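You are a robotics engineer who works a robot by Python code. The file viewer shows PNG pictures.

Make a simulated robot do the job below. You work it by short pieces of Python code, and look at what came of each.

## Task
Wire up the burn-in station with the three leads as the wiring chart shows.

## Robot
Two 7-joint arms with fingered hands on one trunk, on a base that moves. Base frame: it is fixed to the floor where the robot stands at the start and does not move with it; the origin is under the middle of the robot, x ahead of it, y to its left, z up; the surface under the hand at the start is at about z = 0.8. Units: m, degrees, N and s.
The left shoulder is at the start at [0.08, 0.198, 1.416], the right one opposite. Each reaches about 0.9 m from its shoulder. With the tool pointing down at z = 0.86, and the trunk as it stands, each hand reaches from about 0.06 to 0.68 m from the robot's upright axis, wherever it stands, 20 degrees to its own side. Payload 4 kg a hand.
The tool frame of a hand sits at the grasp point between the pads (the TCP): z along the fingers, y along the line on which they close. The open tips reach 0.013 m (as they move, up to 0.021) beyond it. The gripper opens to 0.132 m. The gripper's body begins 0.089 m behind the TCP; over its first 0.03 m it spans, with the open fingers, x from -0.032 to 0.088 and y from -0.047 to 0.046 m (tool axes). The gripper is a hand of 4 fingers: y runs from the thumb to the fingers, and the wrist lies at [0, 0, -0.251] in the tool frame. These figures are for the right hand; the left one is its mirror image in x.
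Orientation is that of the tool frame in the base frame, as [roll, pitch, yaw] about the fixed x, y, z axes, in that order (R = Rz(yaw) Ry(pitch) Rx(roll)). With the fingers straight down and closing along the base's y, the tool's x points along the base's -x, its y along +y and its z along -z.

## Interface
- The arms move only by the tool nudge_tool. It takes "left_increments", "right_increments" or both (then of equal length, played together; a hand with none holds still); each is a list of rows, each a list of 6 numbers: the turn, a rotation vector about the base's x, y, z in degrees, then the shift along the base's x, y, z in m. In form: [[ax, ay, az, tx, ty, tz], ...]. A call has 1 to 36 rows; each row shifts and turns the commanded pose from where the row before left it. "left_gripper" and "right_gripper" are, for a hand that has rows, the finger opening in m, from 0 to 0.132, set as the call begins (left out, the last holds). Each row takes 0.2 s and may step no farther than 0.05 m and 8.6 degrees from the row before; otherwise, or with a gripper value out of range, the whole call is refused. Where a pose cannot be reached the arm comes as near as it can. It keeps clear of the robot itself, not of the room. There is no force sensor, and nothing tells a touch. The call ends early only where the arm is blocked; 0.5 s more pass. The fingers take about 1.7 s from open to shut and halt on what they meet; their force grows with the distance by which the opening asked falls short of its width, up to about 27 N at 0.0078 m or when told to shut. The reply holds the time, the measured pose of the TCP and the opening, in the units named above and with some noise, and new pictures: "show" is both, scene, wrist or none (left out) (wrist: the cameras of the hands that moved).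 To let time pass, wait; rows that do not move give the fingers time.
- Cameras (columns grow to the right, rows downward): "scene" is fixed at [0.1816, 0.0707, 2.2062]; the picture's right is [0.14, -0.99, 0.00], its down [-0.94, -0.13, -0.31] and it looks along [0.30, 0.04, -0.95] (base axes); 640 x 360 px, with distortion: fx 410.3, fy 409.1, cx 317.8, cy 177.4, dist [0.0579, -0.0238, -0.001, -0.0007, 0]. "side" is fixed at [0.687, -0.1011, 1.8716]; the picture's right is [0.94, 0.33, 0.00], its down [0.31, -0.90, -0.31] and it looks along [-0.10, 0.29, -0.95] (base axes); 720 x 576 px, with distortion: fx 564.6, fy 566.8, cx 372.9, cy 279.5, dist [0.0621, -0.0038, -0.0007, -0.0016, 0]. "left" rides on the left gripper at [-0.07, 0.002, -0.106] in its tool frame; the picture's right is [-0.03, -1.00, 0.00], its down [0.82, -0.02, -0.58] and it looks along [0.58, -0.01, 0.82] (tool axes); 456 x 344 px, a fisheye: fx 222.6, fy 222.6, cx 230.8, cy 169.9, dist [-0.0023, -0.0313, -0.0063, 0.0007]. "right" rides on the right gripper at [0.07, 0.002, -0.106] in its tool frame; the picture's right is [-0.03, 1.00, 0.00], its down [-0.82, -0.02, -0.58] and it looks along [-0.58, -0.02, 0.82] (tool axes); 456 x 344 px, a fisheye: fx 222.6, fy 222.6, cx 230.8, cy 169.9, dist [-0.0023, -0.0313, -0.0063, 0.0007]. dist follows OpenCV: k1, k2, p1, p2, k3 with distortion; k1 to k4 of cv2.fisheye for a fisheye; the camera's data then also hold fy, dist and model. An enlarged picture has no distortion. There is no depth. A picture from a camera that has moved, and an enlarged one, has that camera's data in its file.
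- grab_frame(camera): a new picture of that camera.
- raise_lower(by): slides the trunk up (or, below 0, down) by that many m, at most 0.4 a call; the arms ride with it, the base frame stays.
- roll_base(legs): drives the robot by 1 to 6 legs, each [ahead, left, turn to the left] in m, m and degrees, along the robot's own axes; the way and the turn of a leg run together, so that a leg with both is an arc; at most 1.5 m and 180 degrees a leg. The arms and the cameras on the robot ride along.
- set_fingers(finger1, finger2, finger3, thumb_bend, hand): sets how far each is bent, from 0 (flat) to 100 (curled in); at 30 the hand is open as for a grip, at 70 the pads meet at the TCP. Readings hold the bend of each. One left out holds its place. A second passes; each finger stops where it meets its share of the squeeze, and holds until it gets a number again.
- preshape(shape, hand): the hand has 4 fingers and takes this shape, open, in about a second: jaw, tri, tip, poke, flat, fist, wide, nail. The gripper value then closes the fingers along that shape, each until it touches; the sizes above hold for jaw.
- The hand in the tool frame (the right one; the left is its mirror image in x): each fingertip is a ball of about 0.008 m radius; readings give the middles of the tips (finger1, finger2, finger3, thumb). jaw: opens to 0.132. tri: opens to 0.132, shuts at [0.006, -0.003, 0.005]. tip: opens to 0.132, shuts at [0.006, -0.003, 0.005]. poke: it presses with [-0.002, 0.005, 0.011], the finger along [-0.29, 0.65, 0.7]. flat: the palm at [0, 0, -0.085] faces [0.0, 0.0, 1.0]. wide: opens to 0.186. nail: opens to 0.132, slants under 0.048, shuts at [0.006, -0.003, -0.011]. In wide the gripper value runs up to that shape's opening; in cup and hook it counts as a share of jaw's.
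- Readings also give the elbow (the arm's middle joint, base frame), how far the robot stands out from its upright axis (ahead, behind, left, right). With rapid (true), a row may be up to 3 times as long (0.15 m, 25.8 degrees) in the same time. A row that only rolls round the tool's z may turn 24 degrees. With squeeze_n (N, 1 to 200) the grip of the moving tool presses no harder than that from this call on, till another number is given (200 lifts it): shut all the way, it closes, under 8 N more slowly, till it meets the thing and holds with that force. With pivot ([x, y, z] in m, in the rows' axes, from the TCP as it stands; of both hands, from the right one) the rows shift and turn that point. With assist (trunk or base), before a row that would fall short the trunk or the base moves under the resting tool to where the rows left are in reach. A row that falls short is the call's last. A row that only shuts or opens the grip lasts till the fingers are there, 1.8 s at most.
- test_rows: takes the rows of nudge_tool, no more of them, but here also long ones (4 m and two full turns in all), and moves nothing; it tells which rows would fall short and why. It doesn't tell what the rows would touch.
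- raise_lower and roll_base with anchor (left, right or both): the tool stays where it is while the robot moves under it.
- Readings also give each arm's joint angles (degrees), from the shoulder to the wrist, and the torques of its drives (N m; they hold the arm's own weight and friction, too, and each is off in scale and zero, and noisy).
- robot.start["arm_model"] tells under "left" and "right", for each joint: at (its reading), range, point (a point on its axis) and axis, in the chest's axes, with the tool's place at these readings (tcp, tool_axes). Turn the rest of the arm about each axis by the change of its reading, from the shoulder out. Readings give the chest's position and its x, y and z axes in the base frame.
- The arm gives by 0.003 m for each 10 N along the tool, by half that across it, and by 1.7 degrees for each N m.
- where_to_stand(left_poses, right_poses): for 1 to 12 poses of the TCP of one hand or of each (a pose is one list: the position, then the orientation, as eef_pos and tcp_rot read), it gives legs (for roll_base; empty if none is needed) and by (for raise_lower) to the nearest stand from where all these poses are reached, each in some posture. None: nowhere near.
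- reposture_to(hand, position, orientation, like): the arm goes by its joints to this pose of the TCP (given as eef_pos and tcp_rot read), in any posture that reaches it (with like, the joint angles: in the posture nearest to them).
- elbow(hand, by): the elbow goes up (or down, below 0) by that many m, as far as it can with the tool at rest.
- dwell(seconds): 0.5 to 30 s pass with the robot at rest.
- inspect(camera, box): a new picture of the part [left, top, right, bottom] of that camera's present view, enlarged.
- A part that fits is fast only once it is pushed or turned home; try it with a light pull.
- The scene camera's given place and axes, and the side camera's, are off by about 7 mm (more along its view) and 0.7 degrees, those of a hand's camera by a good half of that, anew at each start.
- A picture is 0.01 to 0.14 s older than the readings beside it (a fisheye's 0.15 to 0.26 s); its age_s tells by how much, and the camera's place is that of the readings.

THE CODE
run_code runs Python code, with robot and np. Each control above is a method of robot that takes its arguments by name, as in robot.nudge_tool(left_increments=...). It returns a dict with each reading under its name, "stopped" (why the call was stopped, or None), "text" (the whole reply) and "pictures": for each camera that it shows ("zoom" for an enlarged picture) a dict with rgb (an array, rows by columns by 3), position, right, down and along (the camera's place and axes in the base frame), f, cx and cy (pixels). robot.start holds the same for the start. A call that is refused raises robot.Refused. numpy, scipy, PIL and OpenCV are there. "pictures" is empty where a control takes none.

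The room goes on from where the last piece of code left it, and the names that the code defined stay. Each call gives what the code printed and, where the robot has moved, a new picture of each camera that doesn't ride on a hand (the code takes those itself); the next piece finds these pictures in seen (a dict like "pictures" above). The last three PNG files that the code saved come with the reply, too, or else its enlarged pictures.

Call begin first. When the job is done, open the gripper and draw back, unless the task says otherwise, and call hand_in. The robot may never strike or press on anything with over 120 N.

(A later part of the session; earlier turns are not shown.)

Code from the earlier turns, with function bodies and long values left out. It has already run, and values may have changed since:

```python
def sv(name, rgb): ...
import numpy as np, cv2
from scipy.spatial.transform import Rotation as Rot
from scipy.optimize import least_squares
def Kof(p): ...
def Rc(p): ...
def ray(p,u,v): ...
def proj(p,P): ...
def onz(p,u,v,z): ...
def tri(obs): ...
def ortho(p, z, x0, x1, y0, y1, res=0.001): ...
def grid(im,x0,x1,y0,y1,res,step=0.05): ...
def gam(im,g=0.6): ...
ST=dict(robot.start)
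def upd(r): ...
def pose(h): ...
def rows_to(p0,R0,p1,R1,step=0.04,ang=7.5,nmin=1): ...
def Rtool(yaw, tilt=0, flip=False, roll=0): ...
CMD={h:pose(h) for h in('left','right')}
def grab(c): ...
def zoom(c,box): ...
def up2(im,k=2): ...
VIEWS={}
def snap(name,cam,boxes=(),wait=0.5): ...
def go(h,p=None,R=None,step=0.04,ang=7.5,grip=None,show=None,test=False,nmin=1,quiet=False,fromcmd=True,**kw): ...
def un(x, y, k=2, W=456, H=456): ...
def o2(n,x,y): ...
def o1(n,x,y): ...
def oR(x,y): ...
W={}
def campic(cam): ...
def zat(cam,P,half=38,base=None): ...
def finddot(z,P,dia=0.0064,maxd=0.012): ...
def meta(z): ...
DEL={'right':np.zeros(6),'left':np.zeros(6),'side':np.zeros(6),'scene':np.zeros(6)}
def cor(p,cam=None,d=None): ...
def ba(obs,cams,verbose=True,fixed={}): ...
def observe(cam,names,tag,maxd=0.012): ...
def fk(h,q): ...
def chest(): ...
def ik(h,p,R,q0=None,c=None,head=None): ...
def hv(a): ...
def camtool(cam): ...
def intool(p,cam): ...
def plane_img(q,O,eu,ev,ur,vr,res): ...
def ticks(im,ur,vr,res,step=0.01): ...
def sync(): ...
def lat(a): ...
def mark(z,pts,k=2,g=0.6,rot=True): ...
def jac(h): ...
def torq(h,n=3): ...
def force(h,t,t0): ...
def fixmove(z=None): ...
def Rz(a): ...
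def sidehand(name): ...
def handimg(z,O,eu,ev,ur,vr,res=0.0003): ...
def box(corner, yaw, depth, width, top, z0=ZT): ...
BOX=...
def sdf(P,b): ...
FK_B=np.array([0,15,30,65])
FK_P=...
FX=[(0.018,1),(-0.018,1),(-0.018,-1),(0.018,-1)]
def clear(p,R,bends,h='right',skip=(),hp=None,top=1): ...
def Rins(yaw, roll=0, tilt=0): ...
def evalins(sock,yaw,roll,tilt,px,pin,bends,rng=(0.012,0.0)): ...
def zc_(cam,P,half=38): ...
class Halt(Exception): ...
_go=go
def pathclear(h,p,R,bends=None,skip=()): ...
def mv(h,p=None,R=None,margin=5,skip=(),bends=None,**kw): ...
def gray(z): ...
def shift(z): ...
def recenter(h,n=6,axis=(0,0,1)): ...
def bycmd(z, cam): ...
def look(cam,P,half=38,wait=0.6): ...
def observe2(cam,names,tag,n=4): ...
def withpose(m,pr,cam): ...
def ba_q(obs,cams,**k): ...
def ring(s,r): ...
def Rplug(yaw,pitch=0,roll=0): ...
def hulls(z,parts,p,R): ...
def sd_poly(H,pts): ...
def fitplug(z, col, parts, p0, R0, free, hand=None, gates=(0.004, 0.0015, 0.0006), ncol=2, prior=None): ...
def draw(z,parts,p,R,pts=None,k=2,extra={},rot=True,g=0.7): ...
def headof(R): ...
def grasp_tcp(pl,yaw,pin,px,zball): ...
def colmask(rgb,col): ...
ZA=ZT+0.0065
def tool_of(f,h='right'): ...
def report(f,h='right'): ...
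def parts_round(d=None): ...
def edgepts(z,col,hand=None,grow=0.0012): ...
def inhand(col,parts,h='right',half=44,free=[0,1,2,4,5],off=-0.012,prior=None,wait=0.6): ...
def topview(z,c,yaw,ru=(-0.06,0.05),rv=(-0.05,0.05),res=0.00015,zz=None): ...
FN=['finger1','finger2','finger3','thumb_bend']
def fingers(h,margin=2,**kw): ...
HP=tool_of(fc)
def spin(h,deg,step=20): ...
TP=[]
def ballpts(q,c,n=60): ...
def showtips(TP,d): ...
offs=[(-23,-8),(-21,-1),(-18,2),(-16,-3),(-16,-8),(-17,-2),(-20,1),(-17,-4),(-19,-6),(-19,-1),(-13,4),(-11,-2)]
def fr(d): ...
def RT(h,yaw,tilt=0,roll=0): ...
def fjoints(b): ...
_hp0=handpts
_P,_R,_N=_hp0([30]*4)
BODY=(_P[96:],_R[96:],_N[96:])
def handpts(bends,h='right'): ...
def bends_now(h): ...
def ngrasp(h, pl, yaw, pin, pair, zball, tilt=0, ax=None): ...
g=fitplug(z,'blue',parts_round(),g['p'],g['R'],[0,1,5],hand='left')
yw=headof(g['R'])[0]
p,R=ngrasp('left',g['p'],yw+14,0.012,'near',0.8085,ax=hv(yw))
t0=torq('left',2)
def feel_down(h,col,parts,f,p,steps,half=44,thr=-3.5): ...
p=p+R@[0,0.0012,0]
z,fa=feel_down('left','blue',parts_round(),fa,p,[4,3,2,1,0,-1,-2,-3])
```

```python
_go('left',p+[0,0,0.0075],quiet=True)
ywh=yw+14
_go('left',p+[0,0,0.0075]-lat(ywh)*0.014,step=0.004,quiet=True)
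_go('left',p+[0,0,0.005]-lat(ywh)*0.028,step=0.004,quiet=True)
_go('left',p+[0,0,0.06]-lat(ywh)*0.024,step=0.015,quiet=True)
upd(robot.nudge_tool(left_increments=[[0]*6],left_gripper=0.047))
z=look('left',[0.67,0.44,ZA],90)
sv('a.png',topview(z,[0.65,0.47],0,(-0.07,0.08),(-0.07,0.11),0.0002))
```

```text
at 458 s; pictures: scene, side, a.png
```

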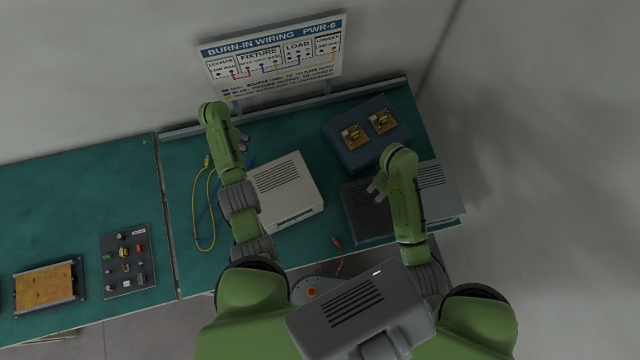

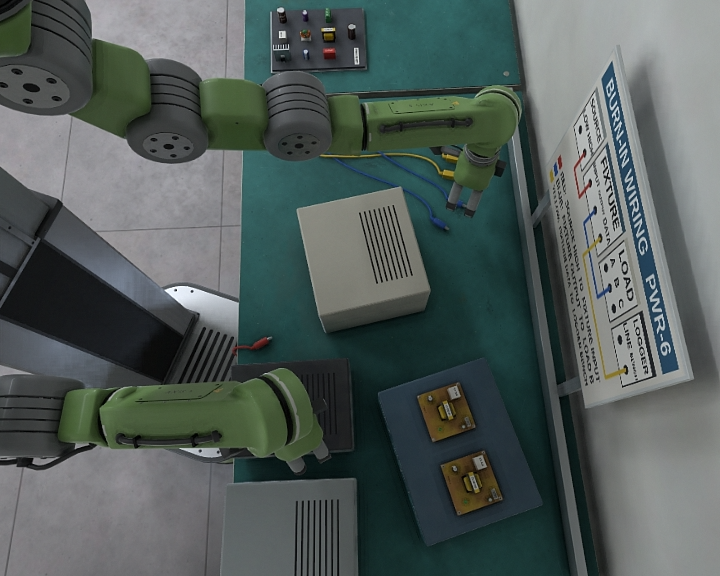

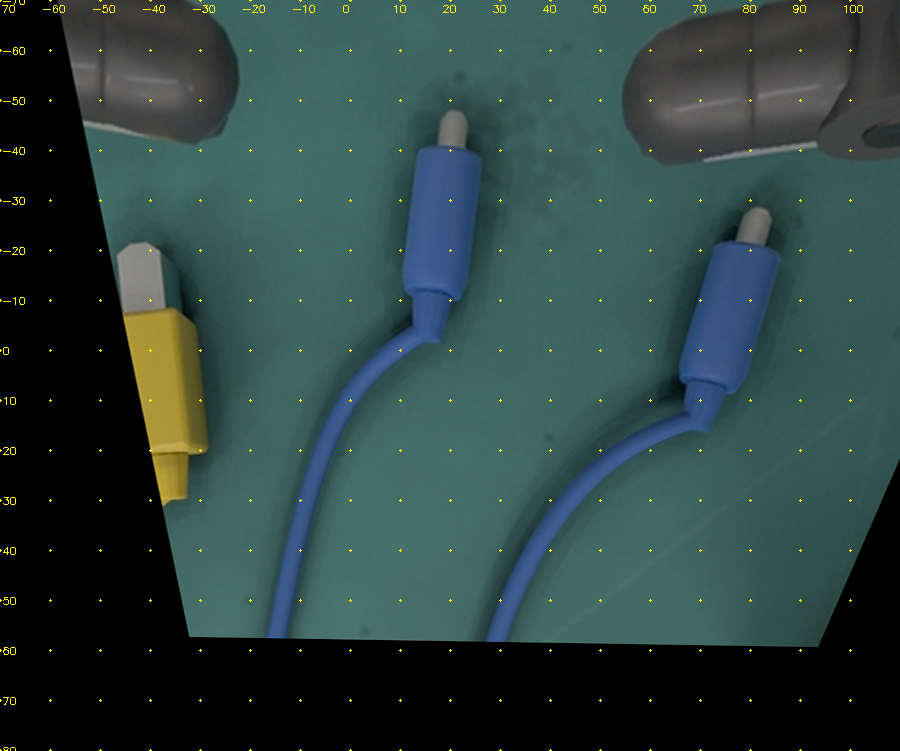

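```python
g=fitplug(z,'blue',parts_round(),np.array([0.689,0.450,ZA]),Rplug(-6),[0,1,5],hand='left'); yw=headof(g['R'])[0]; print(g['p'],yw)
upd(robot.nudge_tool(left_increments=[[0]*6],left_gripper=0.023))
p,R=ngrasp('left',g['p'],yw+14,0.012,'near',0.8085,ax=hv(yw))
mv('left',p+[0,0,0.02],R)
z=look('left',g['p']-hv(yw)*0.015,44); g=fitplug(z,'blue',parts_round(),g['p'],g['R'],[0,1,5],hand='left'); yw=headof(g['R'])[0]
p,R=ngrasp('left',g['p'],yw+14,0.012,'near',0.8085,ax=hv(yw))
mv('left',p+[0,0,0.005],R,margin=2,step=0.008)
z,fa=feel_down('left','blue',parts_round(),g,p,[3,2,1,0,-1,-2,-3,-4],thr=-3)
sv('a.png',draw(z,parts_round(),fa['p'],fa['R'],fa['pts']))
```

```text
[0.6883 0.4502 0.8068] -7.193382000341789
left at [0.6963 0.4551 0.8187] err mm [2.  1.3 1.2] rot err [0.3 0.  0.2] w 0.0216 q [26.8, 41.5, 17.7, 17.9, 27.0, -91.7, -82.5] t 460.6 
left at [0.6963 0.4527 0.8019] err mm [ 2.5  0.4 -0.6] rot err [ 0.2  0.2 -0.1] w 0.0216 q [26.7, 44.4, 12.5, 17.2, 25.5, -87.9, -84.4] t 461.9 
3.0 [ 0.3  0.2 -0.1] meas z 0.8008 plug in tool [-5.81  1.65 -6.25] tips z [-0.0114 -0.011  -0.0113 -0.0105]
2.0 [ 0.3  0.1 -0.2] meas z 0.8001 plug in tool [-5.41  1.46 -6.88] tips z [-0.0114 -0.011  -0.0113 -0.0105]
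1.0 [-0.1 -0.1  0.8] meas z 0.7996 plug in tool [-4.98  1.76 -8.07] tips z [-0.0114 -0.011  -0.0113 -0.0105]
0.0 [ 0.3  0.  -0.1] meas z 0.798 plug in tool [-4.72  1.78 -8.68] tips z [-0.0114 -0.011  -0.0113 -0.0105]
-1.0 [ 0.  -0.1 -0.3] meas z 0.7978 plug in tool [-5.3   1.75 -8.88] tips z [-0.0114 -0.011  -0.0113 -0.0105]
-2.0 [ 0.6  0.2 -3.3] meas z 0.7975 plug in tool [-5.65  1.8  -9.4 ] tips z [-0.0114 -0.011  -0.0113 -0.0106]
at 469 s; pictures: scene, side, a.png
```

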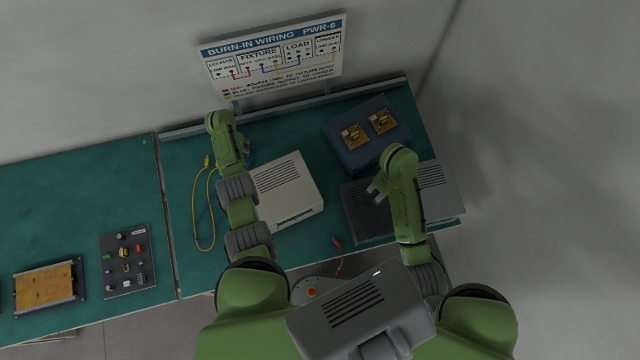

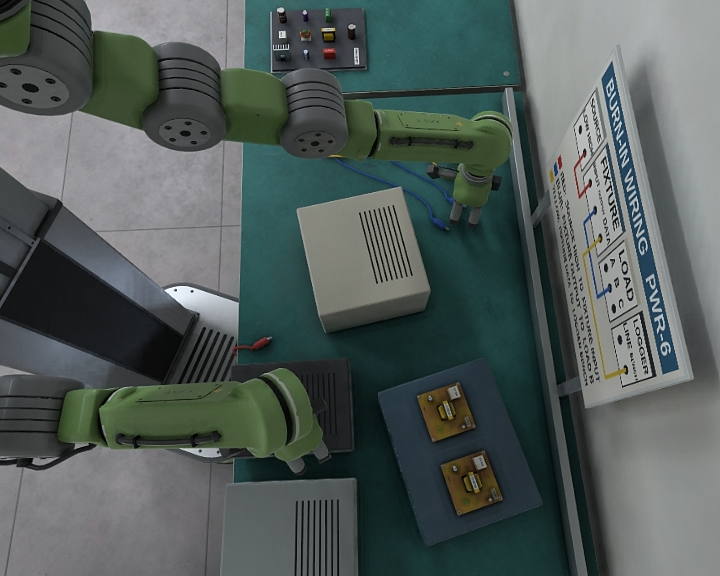

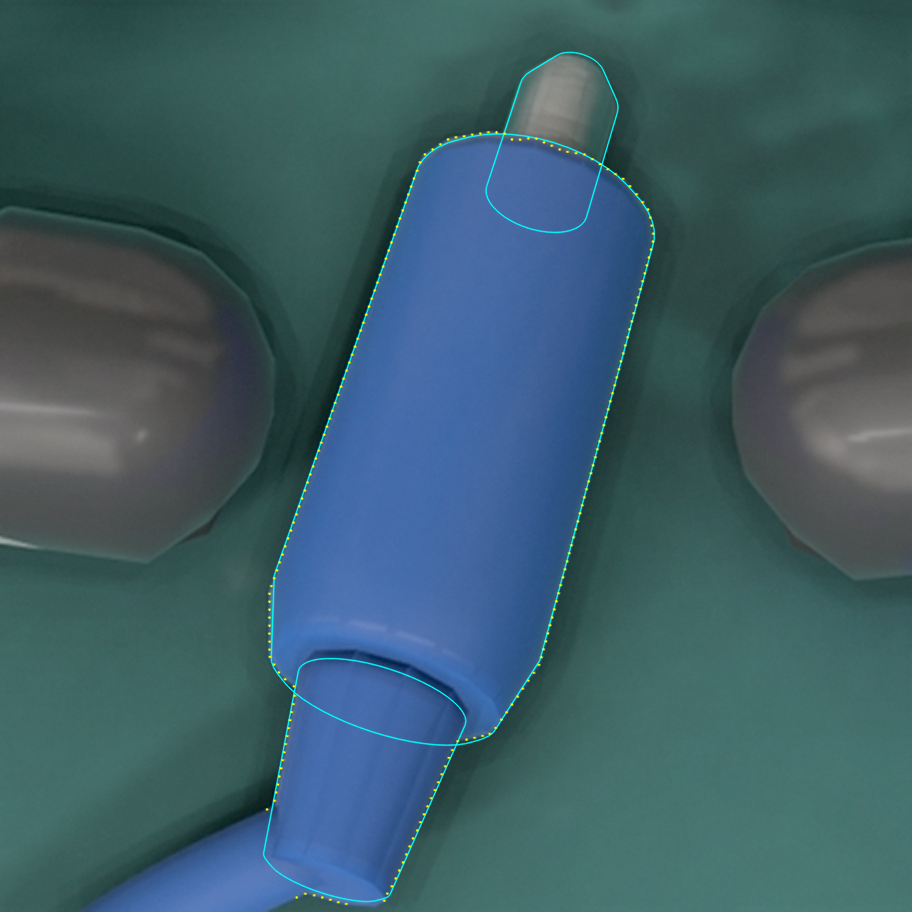

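```python
_go('left',p+[0,0,-0.0008],quiet=True)
ims=[]
def chk(h,col,parts,tag='',wait=0.6,upd_=True):
    global HP
    print(tag,end=' '); z,f=inhand(col,parts,h,wait=wait); print('     tips',np.array(ST[h+'_fingertips'])[:,1:].ravel()*1000)
    if upd_: HP=tool_of(f,h)
    ims.append(draw(z,parts,f['p'],f['R'],None,k=1)); return z,f
HP=(tool_of(fa,'left')[0],tool_of(fa,'left')[1]@Rz(7))
r=upd(robot.nudge_tool(left_increments=[[0]*6],left_gripper=0.0,squeeze_n=6)); chk('left','blue',parts_round(),'shut6',1.0)
_go('left',CMD['left'][0]+[0,0,0.016],step=0.008,quiet=True); chk('left','blue',parts_round(),'lift')
r=upd(robot.nudge_tool(left_increments=[[0]*6],left_gripper=0.0,squeeze_n=14)); chk('left','blue',parts_round(),'sq14',1.0)
r=upd(robot.nudge_tool(left_increments=[[0]*6],left_gripper=0.0,squeeze_n=200)); chk('left','blue',parts_round(),'full',1.0)
sv('a.png',np.concatenate([np.concatenate(ims[:2],1),np.concatenate(ims[2:4],1)],0))
```

```text
shut6   in tool: front mm [-5.49  1.31 -9.76] axis [0.991 0.136 0.004] pitch(up+) -0.2 n 390 rms 0.10
     tips [ 12.5 -11.2   5.8 -12.   -6.1 -11.7 -12.5 -10.7]
lift   in tool: front mm [-5.47  1.55 -9.54] axis [ 0.991  0.13  -0.01 ] pitch(up+) 0.6 n 382 rms 0.09
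     tips [ 12.5 -11.2   5.8 -12.   -6.1 -11.7 -12.5 -10.7]
sq14   in tool: front mm [-5.54  1.2  -9.14] axis [ 0.995  0.098 -0.002] pitch(up+) 0.1 n 370 rms 0.10
     tips [ 10.8 -11.6   5.8 -12.   -5.1 -11.9 -12.7 -11.2]
full   in tool: front mm [-5.45  0.93 -9.04] axis [ 0.997  0.079 -0.013] pitch(up+) 0.7 n 351 rms 0.10
     tips [ 10.3 -11.3   5.9 -12.1  -5.1 -11.9 -10.9 -10.4]
at 476 s; pictures: scene, side, a.png
```

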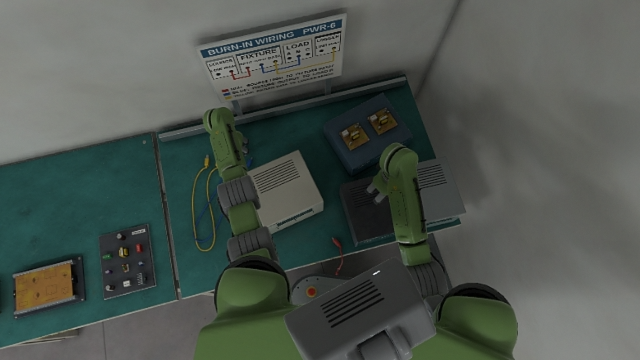

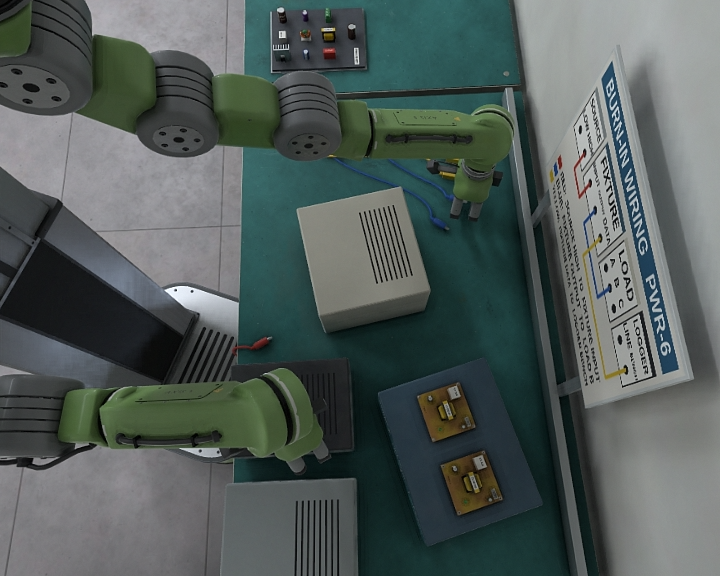

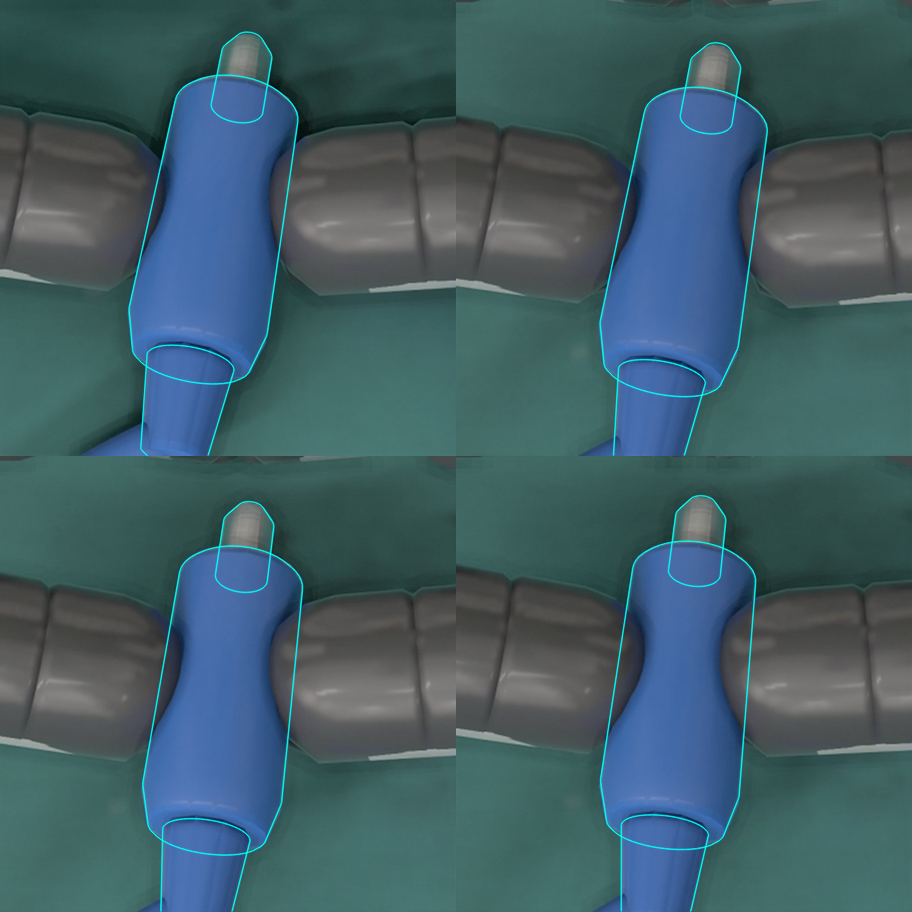

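```python
ims=[]
_go('left',CMD['left'][0]+[0,0,0.02],step=0.01,quiet=True)
for i in range(6):
    r=fingers('left',finger2=0,finger3=0); print(r['left_bend'],np.array(r['left_fingertips'])[1])
    if max(r['left_bend'][1:3])<3: break
chk('left','blue',parts_round(),'spread')
rows=[[0,0,0,-0.02,0,0.02],[0,0,0,0.02,0,-0.02],[0,0,0,0,0.02,0],[0,0,0,0,-0.02,0]]*8
for k in range(2):
    upd(robot.nudge_tool(left_increments=rows)); chk('left','blue',parts_round(),'shaken')
sv('a.png',np.concatenate(ims,1))
```

```text
Traceback (most recent call last):
  File "code67", line 5, in <module>
    r=fingers('left',finger2=0,finger3=0); print(r['left_bend'],np.array(r['left_fingertips'])[1])
  File "code50", line 5, in fingers
    b=bends_now(h); b2=[min(65,kw.get(k,x)) for k,x in zip(FN,b)]
                        ~~~^^^^^^^^^^^^^^^^
TypeError: '<' not supported between instances of 'tuple' and 'int'
at 477 s; pictures: scene, side
```

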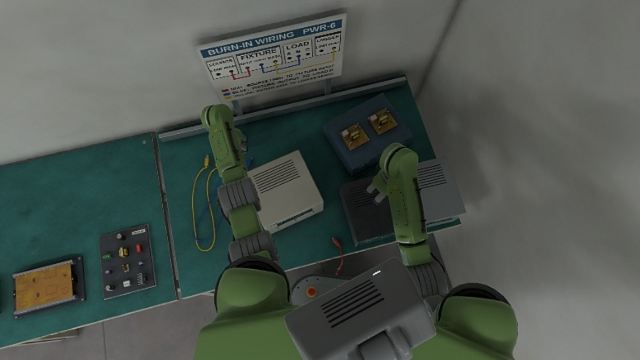

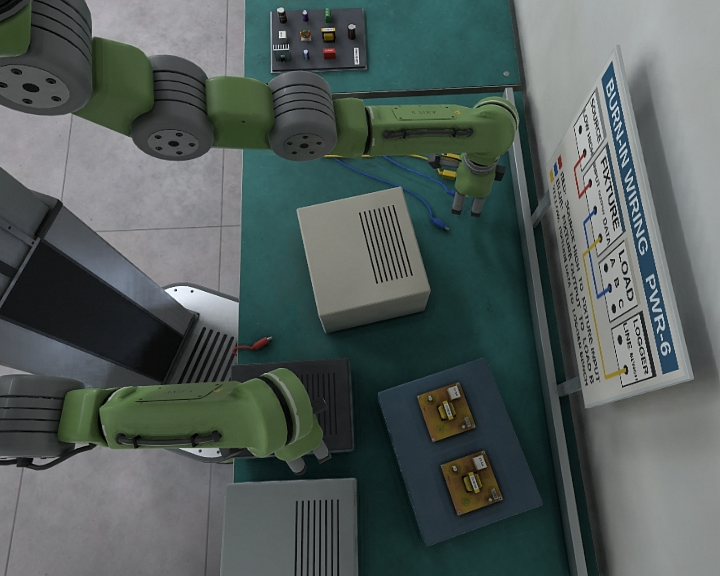

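```python
def fingers(h,margin=2,**kw):
    b=bends_now(h); num=lambda x: 62 if isinstance(x,tuple) else x
    c=min(clear(*CMD[h],[(num(x)*(1-t)+min(65,kw[k])*t) if k in kw else x for k,x in zip(FN,b)],h,skip=('table',)) for t in(0.33,0.66,1))
    if c[0]<margin: raise Halt('finger clearance %s'%(c,))
    return upd(robot.set_fingers(hand=h,**kw))
ims=[]
for i in range(6):
    r=fingers('left',finger2=0,finger3=0); print(r['left_bend'],np.array(r['left_fingertips'])[1])
    if max(r['left_bend'][1:3])<3: break
chk('left','blue',parts_round(),'spread')
rows=[[0,0,0,-0.02,0,0.02],[0,0,0,0.02,0,-0.02],[0,0,0,0,0.02,0],[0,0,0,0,-0.02,0]]*8
for k in range(2):
    upd(robot.nudge_tool(left_increments=rows)); chk('left','blue',parts_round(),'shaken')
sv('a.png',np.concatenate(ims,1))
```

```text
[74.0, 46.0, 47.0, 60.0] [0.0176 0.0479 0.0011]
[73.0, 24.0, 24.0, 93.0] [ 0.0176  0.0803 -0.0014]
[73.0, 11.0, 8.0, 56.0] [ 0.0179  0.0944 -0.0064]
[73.0, 0.0, 1.0, 56.0] [ 0.0169  0.1028 -0.0135]
spread   in tool: front mm [-5.31  1.59 -6.71] axis [ 0.998  0.065 -0.006] pitch(up+) 0.3 n 339 rms 0.09
     tips [  11.2  -10.   102.8  -13.5 -103.3  -13.    -9.4  -10.7]
shaken   in tool: front mm [-4.39  0.51 -4.45] axis [1.    0.021 0.016] pitch(up+) -0.9 n 320 rms 0.11
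     tips [   9.9  -10.2  104.8  -12.3 -103.3  -13.    -8.4  -11.8]
shaken   in tool: front mm [-3.79 -0.98 -1.67] axis [1.    0.01  0.006] pitch(up+) -0.3 n 310 rms 0.14
     tips [   8.8   -9.9  104.8  -12.3 -103.3  -13.    -8.4  -11.8]
at 498 s; pictures: scene, side, a.png
```

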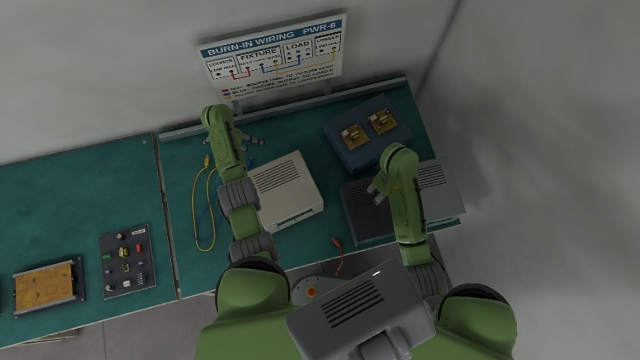

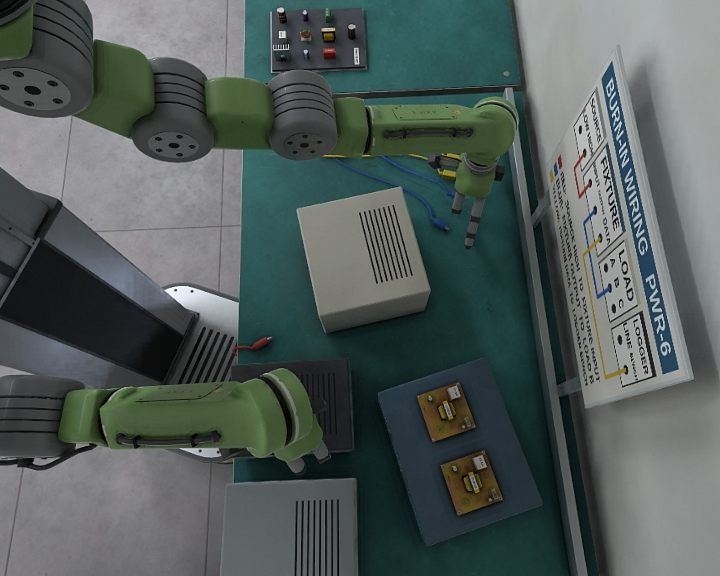

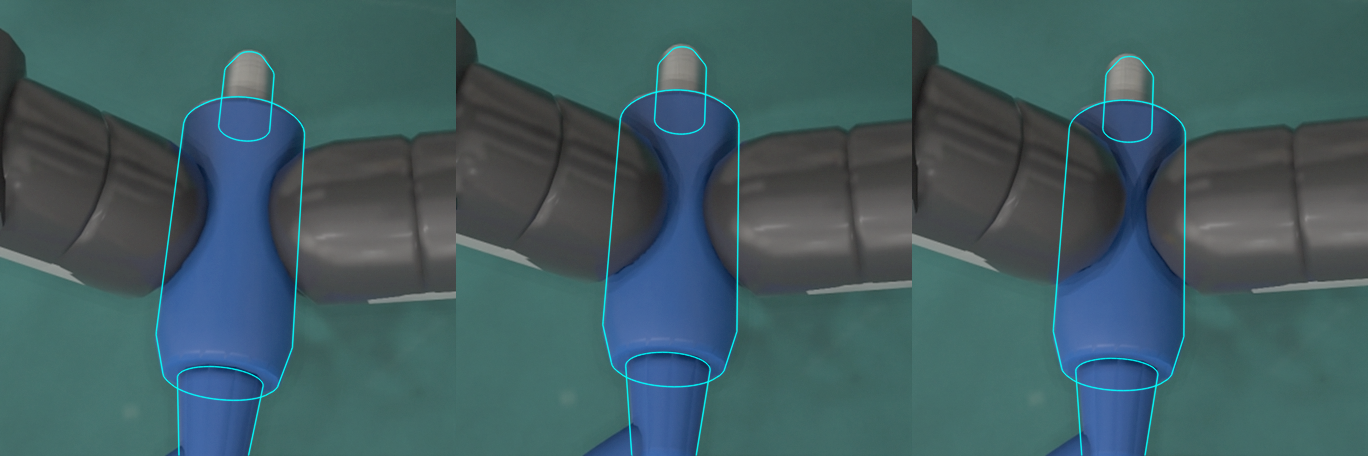

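```python
_go('left',p+[0,0,0.0075],step=0.008,quiet=True)
upd(robot.nudge_tool(left_increments=[[0]*6],left_gripper=0.03)); print(ST['left_shape'],ST['left_fingertips'])
_go('left',p+[0,0,0.03],step=0.008,quiet=True)
upd(robot.preshape(shape='nail',hand='left')); upd(robot.nudge_tool(left_increments=[[0]*6],left_gripper=0.023)); upd(robot.dwell(seconds=0.5))
def npick(h,col,parts,g,pair='near',pin=0.013,skew=0,sq=5,zc=0.8085,tilt=0,half=44,pre=True,dry=False):
    # g: rough fit on the table; the hand already hovers with the nails open
    global HP
    for dz in ([0.02,0.006] if pre else [0.006]):
        yw=headof(g['R'])[0]; p,R=ngrasp(h,g['p'],yw+skew,pin,pair,zc,tilt,ax=hv(yw))
        mv(h,p+[0,0,dz],R,margin=1.5,step=0.02 if dz>0.01 else 0.008,quiet=True)
        z=look(h,g['p']-hv(yw)*0.015,half); g=fitplug(z,col,parts,g['p'],g['R'],[0,1,5],hand=h); report(g,h)
        if g['n']<200 or g['rms']>0.3: sv('a.png',draw(z,parts,g['p'],g['R'],g['pts'])); raise Halt('poor fit')
    yw=headof(g['R'])[0]; p,R=ngrasp(h,g['p'],yw+skew,pin,pair,zc,tilt,ax=hv(yw))
    mv(h,p+[0,0,0.003],R,margin=0,quiet=True)
    z,fa=feel_down(h,col,parts,g,p,[1.5,0.3,-0.9,-2.1,-3.3,-4.5],half,thr=-2)
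    HP=tool_of(fa,h)
    if dry: return z,fa
    upd(robot.nudge_tool(**{h+'_increments':[[0]*6],h+'_gripper':0.0,'squeeze_n':sq}))
    if skew: HP=(HP[0],HP[1]@Rz(skew/2))
    return chk(h,col,parts,'shut',1.0)
ims=[]
z=look('left',g['p']-hv(yw)*0.015,50); g=fitplug(z,'blue',parts_round(),g['p'],Rplug(yw+12),[0,1,5],hand='left'); print(g['p'],headof(g['R']),g['n'],g['rms'])
z,g2=npick('left','blue',parts_round(),g)
_go('left',CMD['left'][0]+[0,0,0.03],step=0.008,quiet=True); chk('left','blue',parts_round(),'lift')
for k in range(3):
    upd(robot.nudge_tool(left_increments=rows)); chk('left','blue',parts_round(),'shaken')
sv('a.png',np.concatenate([ims[0],ims[2],ims[4]],1))
```

```text
nail [[-0.0176, 0.0067, -0.0114], [0.0181, 0.0662, 0.0028], [0.0181, -0.0643, 0.004], [-0.0178, -0.0399, -0.0004]]
[0.6886 0.4548 0.8068] (np.float64(14.322180047115364), np.float64(0.0)) 139 0.31316353017229215
  in tool: front mm [-5.13  1.54 10.7 ] axis [ 0.983  0.185 -0.   ] pitch(up+) 0.0 n 552 rms 0.18
  in tool: front mm [-4.69 -0.24 -3.3 ] axis [ 1.    -0.004  0.   ] pitch(up+) -0.0 n 623 rms 0.10
1.5 [-0.2 -0.1  0.8] meas z 0.799 plug in tool [-5.92 -0.2  -6.96] tips z [-0.0112 -0.0111 -0.0111 -0.0104]
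0.3 [-0.4 -0.4  1.1] meas z 0.7974 plug in tool [-4.86 -0.17 -8.7 ] tips z [-0.0112 -0.0111 -0.0111 -0.0104]
-0.9 [-0.9 -0.3  0.6] meas z 0.7978 plug in tool [-5.54 -0.24 -9.26] tips z [-0.0112 -0.0111 -0.0111 -0.0104]
-2.1 [-0.1 -0.1 -3.4] meas z 0.7974 plug in tool [-5.41 -0.15 -9.67] tips z [-0.011  -0.0111 -0.0111 -0.0105]
shut   in tool: front mm [ -5.23  -0.1  -10.  ] axis [1.    0.003 0.019] pitch(up+) -1.1 n 386 rms 0.10
     tips [ 11.5 -10.4   6.1 -11.6  -6.1 -12.6 -13.  -11.4]
lift   in tool: front mm [-4.95 -0.1  -9.19] axis [ 1.     0.004 -0.007] pitch(up+) 0.4 n 380 rms 0.10
     tips [ 11.5 -10.4   6.1 -11.6  -6.1 -12.6 -13.  -11.4]
shaken   in tool: front mm [-4.32  0.21 -8.23] axis [ 0.999  0.006 -0.05 ] pitch(up+) 2.9 n 370 rms 0.09
     tips [ 11.5 -10.4   6.1 -11.6  -6.1 -12.6 -11.8 -10.8]
shaken   in tool: front mm [-3.76 -0.36 -7.46] axis [ 0.998  0.002 -0.058] pitch(up+) 3.3 n 369 rms 0.10
     tips [ 11.4 -11.4   6.1 -11.6  -6.1 -12.6 -12.3 -11. ]
shaken   in tool: front mm [-3.   -0.14 -6.71] axis [ 0.997 -0.005 -0.081] pitch(up+) 4.6 n 382 rms 0.09
     tips [ 11.4 -11.4   6.  -11.3  -5.6 -10.5 -12.3 -11. ]
at 542 s; pictures: scene, side, a.png
```

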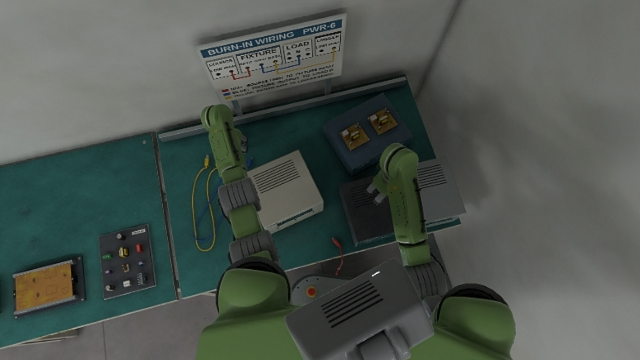

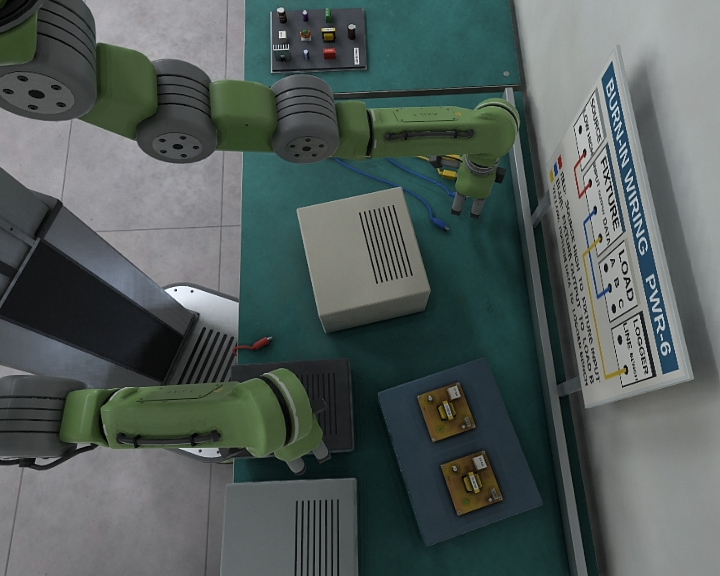

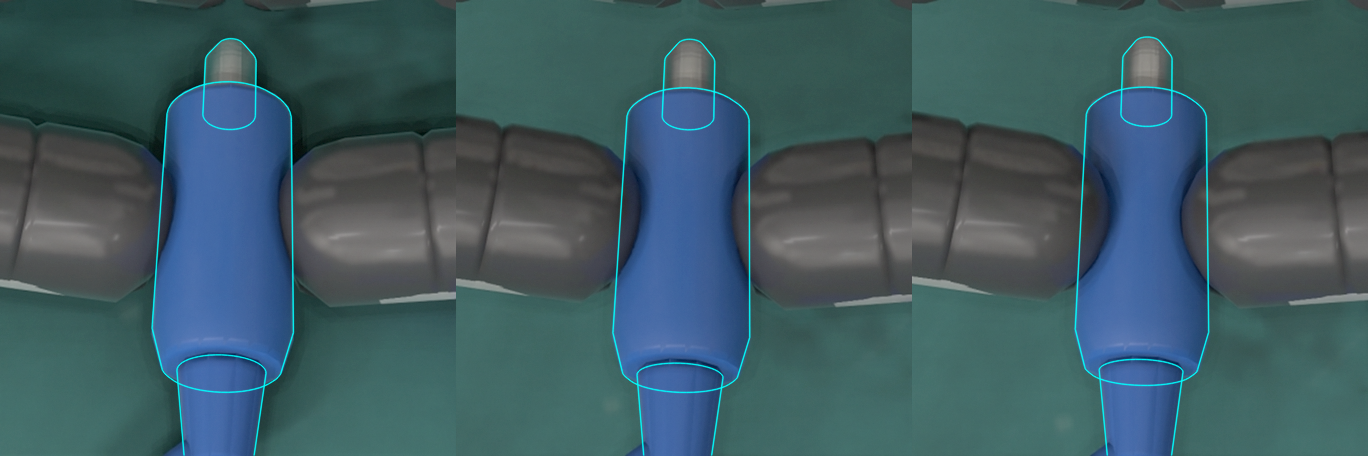

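```python
ims=[]
chk('left','blue',parts_round(),'rest 8s',8)
slow=[[0,0,0,-0.002,0,0.002]]*9+[[0,0,0,0.002,0,-0.002]]*9
for k in range(2):
    upd(robot.nudge_tool(left_increments=slow*2)); chk('left','blue',parts_round(),'slow')
for k in range(5):
    upd(robot.nudge_tool(left_increments=rows)); z,f=chk('left','blue',parts_round(),'shaken')
    if HP[0][2]>0.003: break
sv('a.png',np.concatenate([ims[0],ims[3],ims[-1]],1))
```

```text
rest 8s   in tool: front mm [-3.06 -0.68 -5.94] axis [ 0.997 -0.001 -0.076] pitch(up+) 4.3 n 369 rms 0.10
     tips [ 11.4 -11.4   6.  -11.3  -5.6 -10.5 -12.3 -11. ]
slow   in tool: front mm [-3.01 -0.7  -5.82] axis [ 0.996 -0.    -0.085] pitch(up+) 4.9 n 373 rms 0.09
     tips [ 11.4 -11.4   6.  -11.3  -5.6 -10.5 -12.3 -11. ]
slow   in tool: front mm [-2.98 -0.75 -5.61] axis [ 0.997 -0.002 -0.082] pitch(up+) 4.7 n 370 rms 0.09
     tips [ 11.4 -11.4   6.  -11.3  -5.6 -10.5 -12.3 -11. ]
shaken   in tool: front mm [-3.77  0.86 18.79] axis [ 0.992  0.123 -0.019] pitch(up+) 1.1 n 212 rms 0.06
     tips [  5.8 -13.    6.  -11.3  -5.6 -10.5  -8.3 -12.8]
at 574 s; pictures: scene, side, a.png
```

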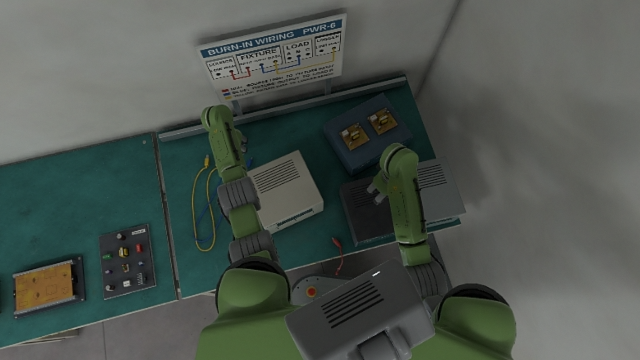

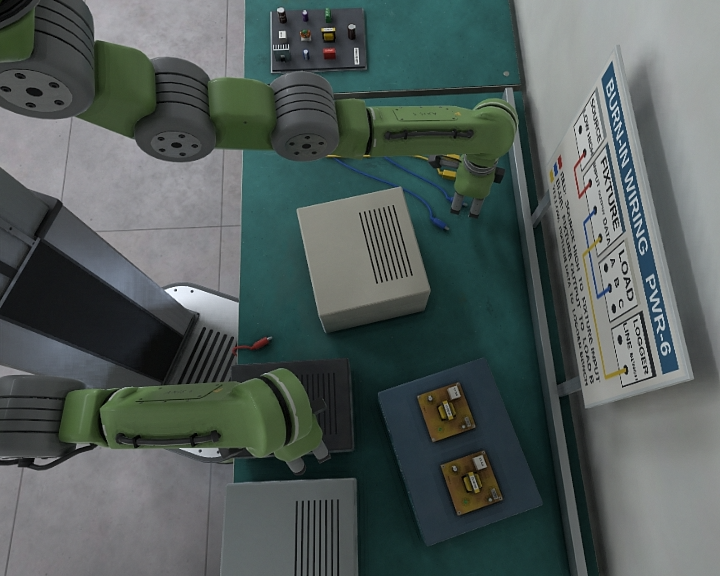

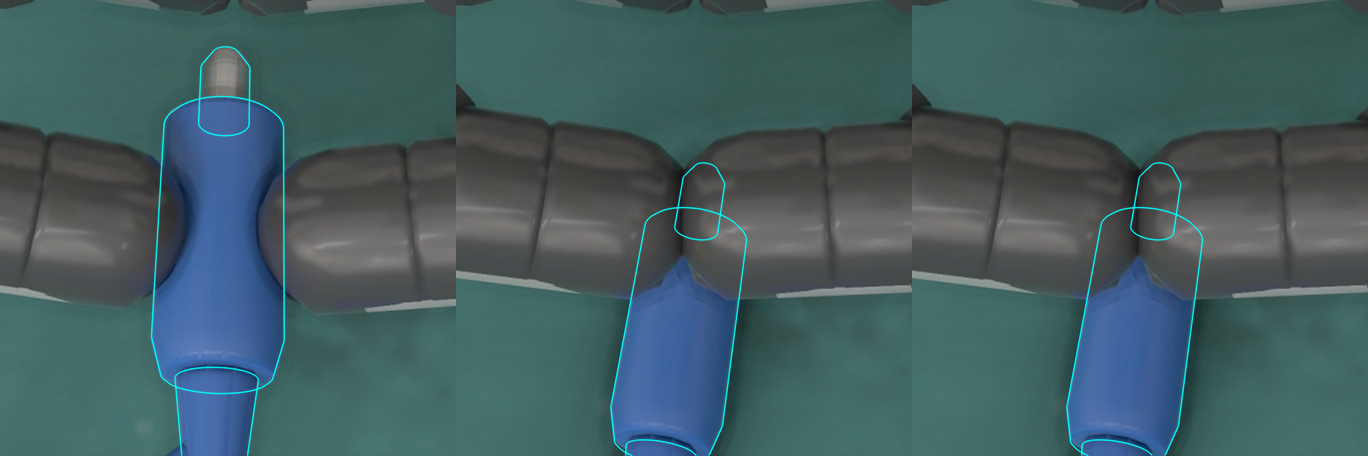

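```python
upd(robot.nudge_tool(left_increments=[[0]*6],left_gripper=0.023))
def evn(sock,yaw,roll,tilt,skew,px,pz,pin,bends,rng=(0.0115,0.0)):
    Rp=Rot.from_euler('z',yaw,degrees=True).as_matrix()@Rot.from_euler('x',roll,degrees=True).as_matrix()
    R=Rp@Rtool(skew,tilt); hp=handpts(bends); res=[]
    for a in rng:
        p=W[sock]-hv(yaw)*(a+pin)-R@[px,0,pz]; res.append(clear(p,R,bends,hp=hp))
    return res
for k in('INPUT','OUTPUT','DATA','HIGH','BENCH','B'): W[k][2]=0.8455
N_=('n',0.012)
out=[]
for roll in range(-24,-40,-2):
    for tilt in [-9,-6,-3,0,3]:
        for skew in [0,-5,-10]:
            for pin in [0.010,0.012,0.014,0.016]:
                r=evn('INPUT',36.8,roll,tilt,skew,0.018,-0.0095,pin,[N_,15,0,N_],(0.0115,0.003)); out.append((min(r)[0],roll,tilt,skew,pin,r))
out.sort(key=lambda x:-x[0])
for o in out[:4]: print(o)
for o in [o for o in out if o[2]==0 and o[3]==0][:3]: print(o)
out=[]
for roll in range(0,40,5):
    for tilt in [-9,-6,-3,0,3]:
        for pin in [0.010,0.012,0.014]:
            r=evn('OUTPUT',36.8,roll,tilt,0,-0.018,-0.0095,pin,[('n',0.006),N_,N_,('n',0.006)],(0.0115,0.003)); out.append((min(r)[0],roll,tilt,pin,r))
out.sort(key=lambda x:-x[0])
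for o in out[:4]: print(o)
for k,y in [('DATA',36.8),('HIGH',20.5),('BENCH',22.2),('B',32.3)]:
    for tilt in [-5,0,6]: print(k,tilt,evn(k,y,0,tilt,0,-0.018,-0.0095,0.014,[('n',0.006),N_,N_,('n',0.006)],(0.014,0)))
```

```text
(-1.9, -24, 3, -10, 0.012, [(-1.6, 'table', 'f2.2'), (-1.9, 'fix', 'f3.2')])
(-2.3, -24, 3, -10, 0.014, [(-2.3, 'log', 'palm'), (-1.9, 'fix', 'f3.2')])
(-2.6, -24, 3, -10, 0.01, [(-1.6, 'table', 'f2.2'), (-2.6, 'fix', 'f1.1')])
(-3.3, -24, 3, -5, 0.01, [(-3.3, 'table', 'f2.2'), (-3.3, 'table', 'f2.2')])
(-6.5, -24, 0, 0, 0.01, [(-6.5, 'table', 'f2.2'), (-6.5, 'table', 'f2.2')])
(-6.5, -24, 0, 0, 0.012, [(-6.5, 'table', 'f2.2'), (-6.5, 'table', 'f2.2')])
(-6.5, -24, 0, 0, 0.014, [(-6.5, 'table', 'f2.2'), (-6.5, 'table', 'f2.2')])
(1.1, 15, -6, 0.014, [(1.8, 'src', 'cam'), (1.1, 'fix', 'f3.0')])
(0.4, 10, -6, 0.014, [(0.4, 'log', 'f1.0'), (1.7, 'fix', 'f3.0')])
(0.3, 10, -3, 0.01, [(1.2, 'src', 'cam'), (0.3, 'fix', 'f3.0')])
(0.2, 10, -3, 0.012, [(0.2, 'log', 'f1.0'), (1.6, 'src', 'cam')])
DATA -5 [(7.7, 'src', 'cam'), (0.3, 'fix', 'f2.0')]
DATA 0 [(1.0, 'src', 'cam'), (1.0, 'src', 'cam')]
DATA 6 [(-10.5, 'src', 'cam'), (-10.5, 'src', 'cam')]
HIGH -5 [(3.9, 'src', 'palm'), (-9.4, 'src', 'palm')]
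HIGH 0 [(10.0, 'src', 'blk'), (-2.8, 'src', 'palm')]
HIGH 6 [(13.4, 'src', 'blk'), (5.7, 'src', 'f3.1')]
BENCH -5 [(13.8, 'log', 'f2.0'), (0.1, 'log', 'f2.0')]
BENCH 0 [(19.5, 'log', 'f2.0'), (5.5, 'log', 'f2.0')]
BENCH 6 [(21.1, 'log', 'f2.1'), (7.1, 'log', 'f2.1')]
B -5 [(5.4, 'load', 'palm'), (-3.3, 'load', 'f2.0')]
B 0 [(12.2, 'load', 'palm'), (3.0, 'load', 'f2.0')]
B 6 [(18.7, 'load', 'f2.1'), (4.7, 'load', 'f3.1')]
at 575 s; pictures: scene, side
```

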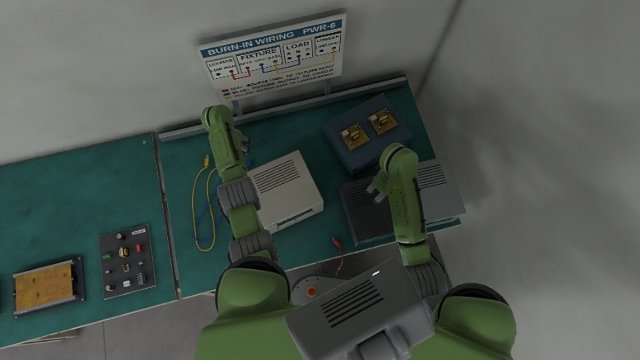

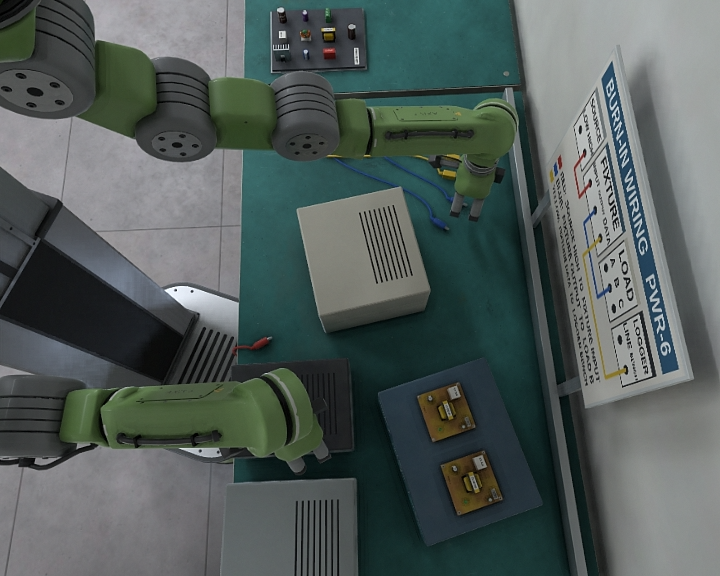

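```python
def ngrasp(h,pl,yaw,pin,pair,zball,tilt=0,ax=None):
    R=RT(h,yaw,tilt); G=pl-(hv(yaw) if ax is None else ax)*pin; G[2]=zball
    px=(0.018 if pair=='near' else -0.018)*(1 if h=='right' else -1)
    return G-R@[px,0,-0.011 if ST[h+'_shape']=='nail' else 0.005],R
_go('left',CMD['left'][0]+[0,0,0.02],quiet=True)
upd(robot.preshape(shape='jaw',hand='left')); upd(robot.nudge_tool(left_increments=[[0]*6],left_gripper=0.021)); upd(robot.dwell(seconds=0.5))
ims=[]
z=look('left',f['p']-f['R'][:,0]*0.015,50); P0=f['p'].copy(); P0[2]=ZA; g=fitplug(z,'blue',parts_round(),P0,Rplug(headof(f['R'])[0]),[0,1,5],hand='left'); print(g['p'],headof(g['R']),g['n'],g['rms'])
z,g2=npick('left','blue',parts_round(),g,sq=6,zc=0.809,tilt=1.5)
_go('left',CMD['left'][0]+[0,0,0.02],step=0.003,quiet=True); chk('left','blue',parts_round(),'lift')
for i in range(8):
    r=fingers('left',finger2=0,finger3=0); print(r['left_bend'],np.array(r['left_fingertips'])[1])
    if max(r['left_bend'][1:3])<3: break
chk('left','blue',parts_round(),'spread')
sv('a.png',np.concatenate(ims,1))
```

```text
[0.6904 0.4525 0.8068] (np.float64(-3.2430891949114997), np.float64(0.0)) 397 0.1587027609909985
  in tool: front mm [-5.02 -0.26 27.55] axis [ 1.    -0.003  0.026] pitch(up+) -1.5 n 498 rms 0.14
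  in tool: front mm [-5.49 -0.13 13.53] axis [ 1.    -0.004  0.026] pitch(up+) -1.5 n 553 rms 0.11
1.5 [-0.8 -0.9  0.5] meas z 0.8175 plug in tool [-5.2   1.46  9.22] tips z [0.0056 0.0046 0.0049 0.0059]
0.3 [-0.8 -0.2  0. ] meas z 0.8145 plug in tool [-5.51  1.34  8.14] tips z [0.0056 0.0046 0.0049 0.0052]
-0.9 [-1.4 -0.7 -1.1] meas z 0.8146 plug in tool [-5.93  1.27  7.52] tips z [0.0056 0.0046 0.0049 0.0052]
-2.1 [-1.4 -0.6 -4.3] meas z 0.8145 plug in tool [-5.86  0.95  7.67] tips z [0.0056 0.0046 0.0049 0.0052]
shut   in tool: front mm [-6.01  2.83  8.31] axis [1.    0.022 0.011] pitch(up+) -0.6 n 424 rms 0.17
     tips [13.9  4.9  5.6  4.  -5.7  4.2 -9.   5.5]
lift   in tool: front mm [-5.96  2.67  8.68] axis [ 1.     0.022 -0.005] pitch(up+) 0.3 n 428 rms 0.16
     tips [13.9  4.9  5.6  4.  -5.7  4.2 -9.   5.5]
[66.0, 62.0, 62.0, 69.0] [0.018  0.0205 0.008 ]
[66.0, 52.0, 52.0, 69.0] [0.0178 0.0356 0.0113]
[66.0, 43.0, 43.0, 69.0] [0.0184 0.051  0.0115]
[66.0, 35.0, 35.0, 69.0] [0.0178 0.0649 0.0094]
[66.0, 26.0, 26.0, 69.0] [0.0184 0.0778 0.0034]
[66.0, 13.0, 14.0, 69.0] [ 0.0178  0.0923 -0.0031]
[66.0, 8.0, 4.0, 70.0] [ 0.0177  0.0951 -0.0058]
[66.0, 8.0, 1.0, 70.0] [ 0.0177  0.0951 -0.0058]
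spread   in tool: front mm [-5.82  2.82  8.67] axis [ 0.999  0.021 -0.024] pitch(up+) 1.3 n 442 rms 0.15
     tips [  14.6    6.2   95.1   -5.8 -102.4  -11.4   -9.5    4.9]
at 602 s; pictures: scene, side, a.png
```

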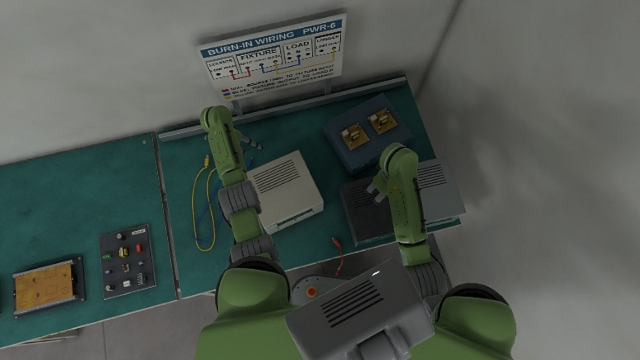

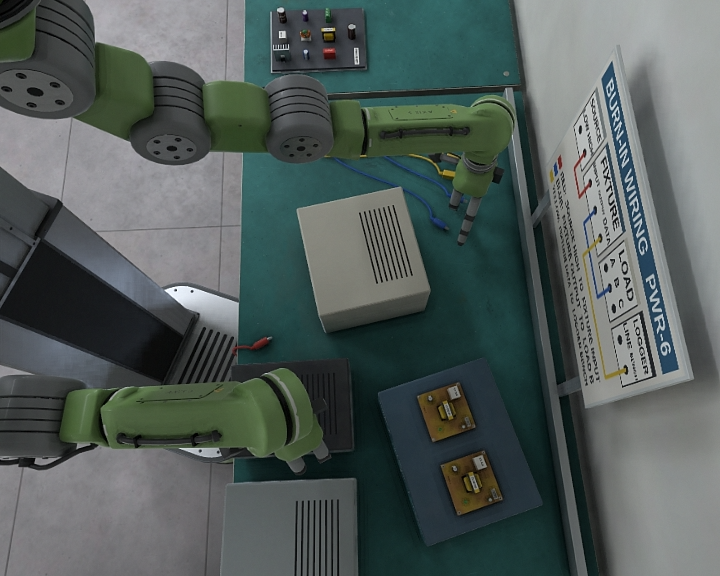

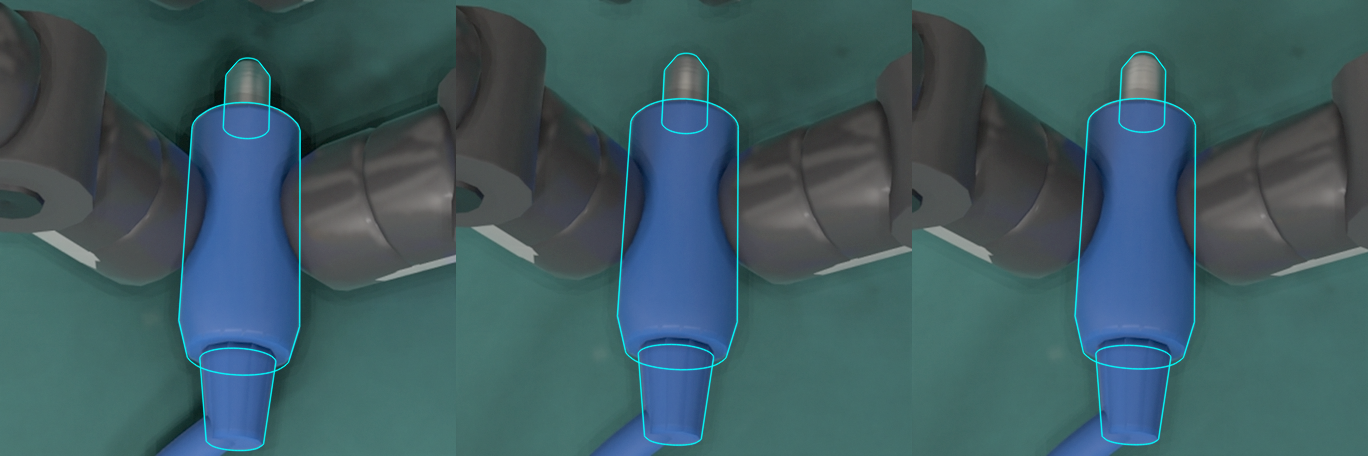

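```python
def edges(b):
    c,A,hs=b; out=[]
    for ax in range(3):
        o=[i for i in range(3) if i!=ax]
        for s1 in(-1,1):
            for s2 in(-1,1):
                t=np.linspace(-1,1,60)[:,None]; out.append(c+t*A[:,ax]*hs[ax]+s1*A[:,o[0]]*hs[o[0]]+s2*A[:,o[1]]*hs[o[1]])
    return out
def overlay(p,names,k=2,rot=True,g=0.7):
    im=up2(gam(p['rgb'],g),k).copy()
    for nme in names:
        for E in edges(BOX[nme]):
            Q=(E-p['position'])@Rc(p); ok=Q[:,2]>0.2*np.linalg.norm(Q,axis=1)
            for u,v in (proj(p,E[ok])+.5)*k-.5 if ok.any() else []:
                if abs(u)<4000 and abs(v)<4000: cv2.circle(im,(int(round(u)),int(round(v))),1,(255,0,255),-1)
    return np.ascontiguousarray(np.rot90(im,2)) if rot else im
b=bycmd(grab('left'),'left'); sv('a.png',overlay(b,['rail','load']))
s=grab('side'); sv('b.png',overlay(s,['rail','load','fix','log','src'],k=1.5,rot=False,g=1))
```

```text
at 602 s; pictures: a.png, b.png
```

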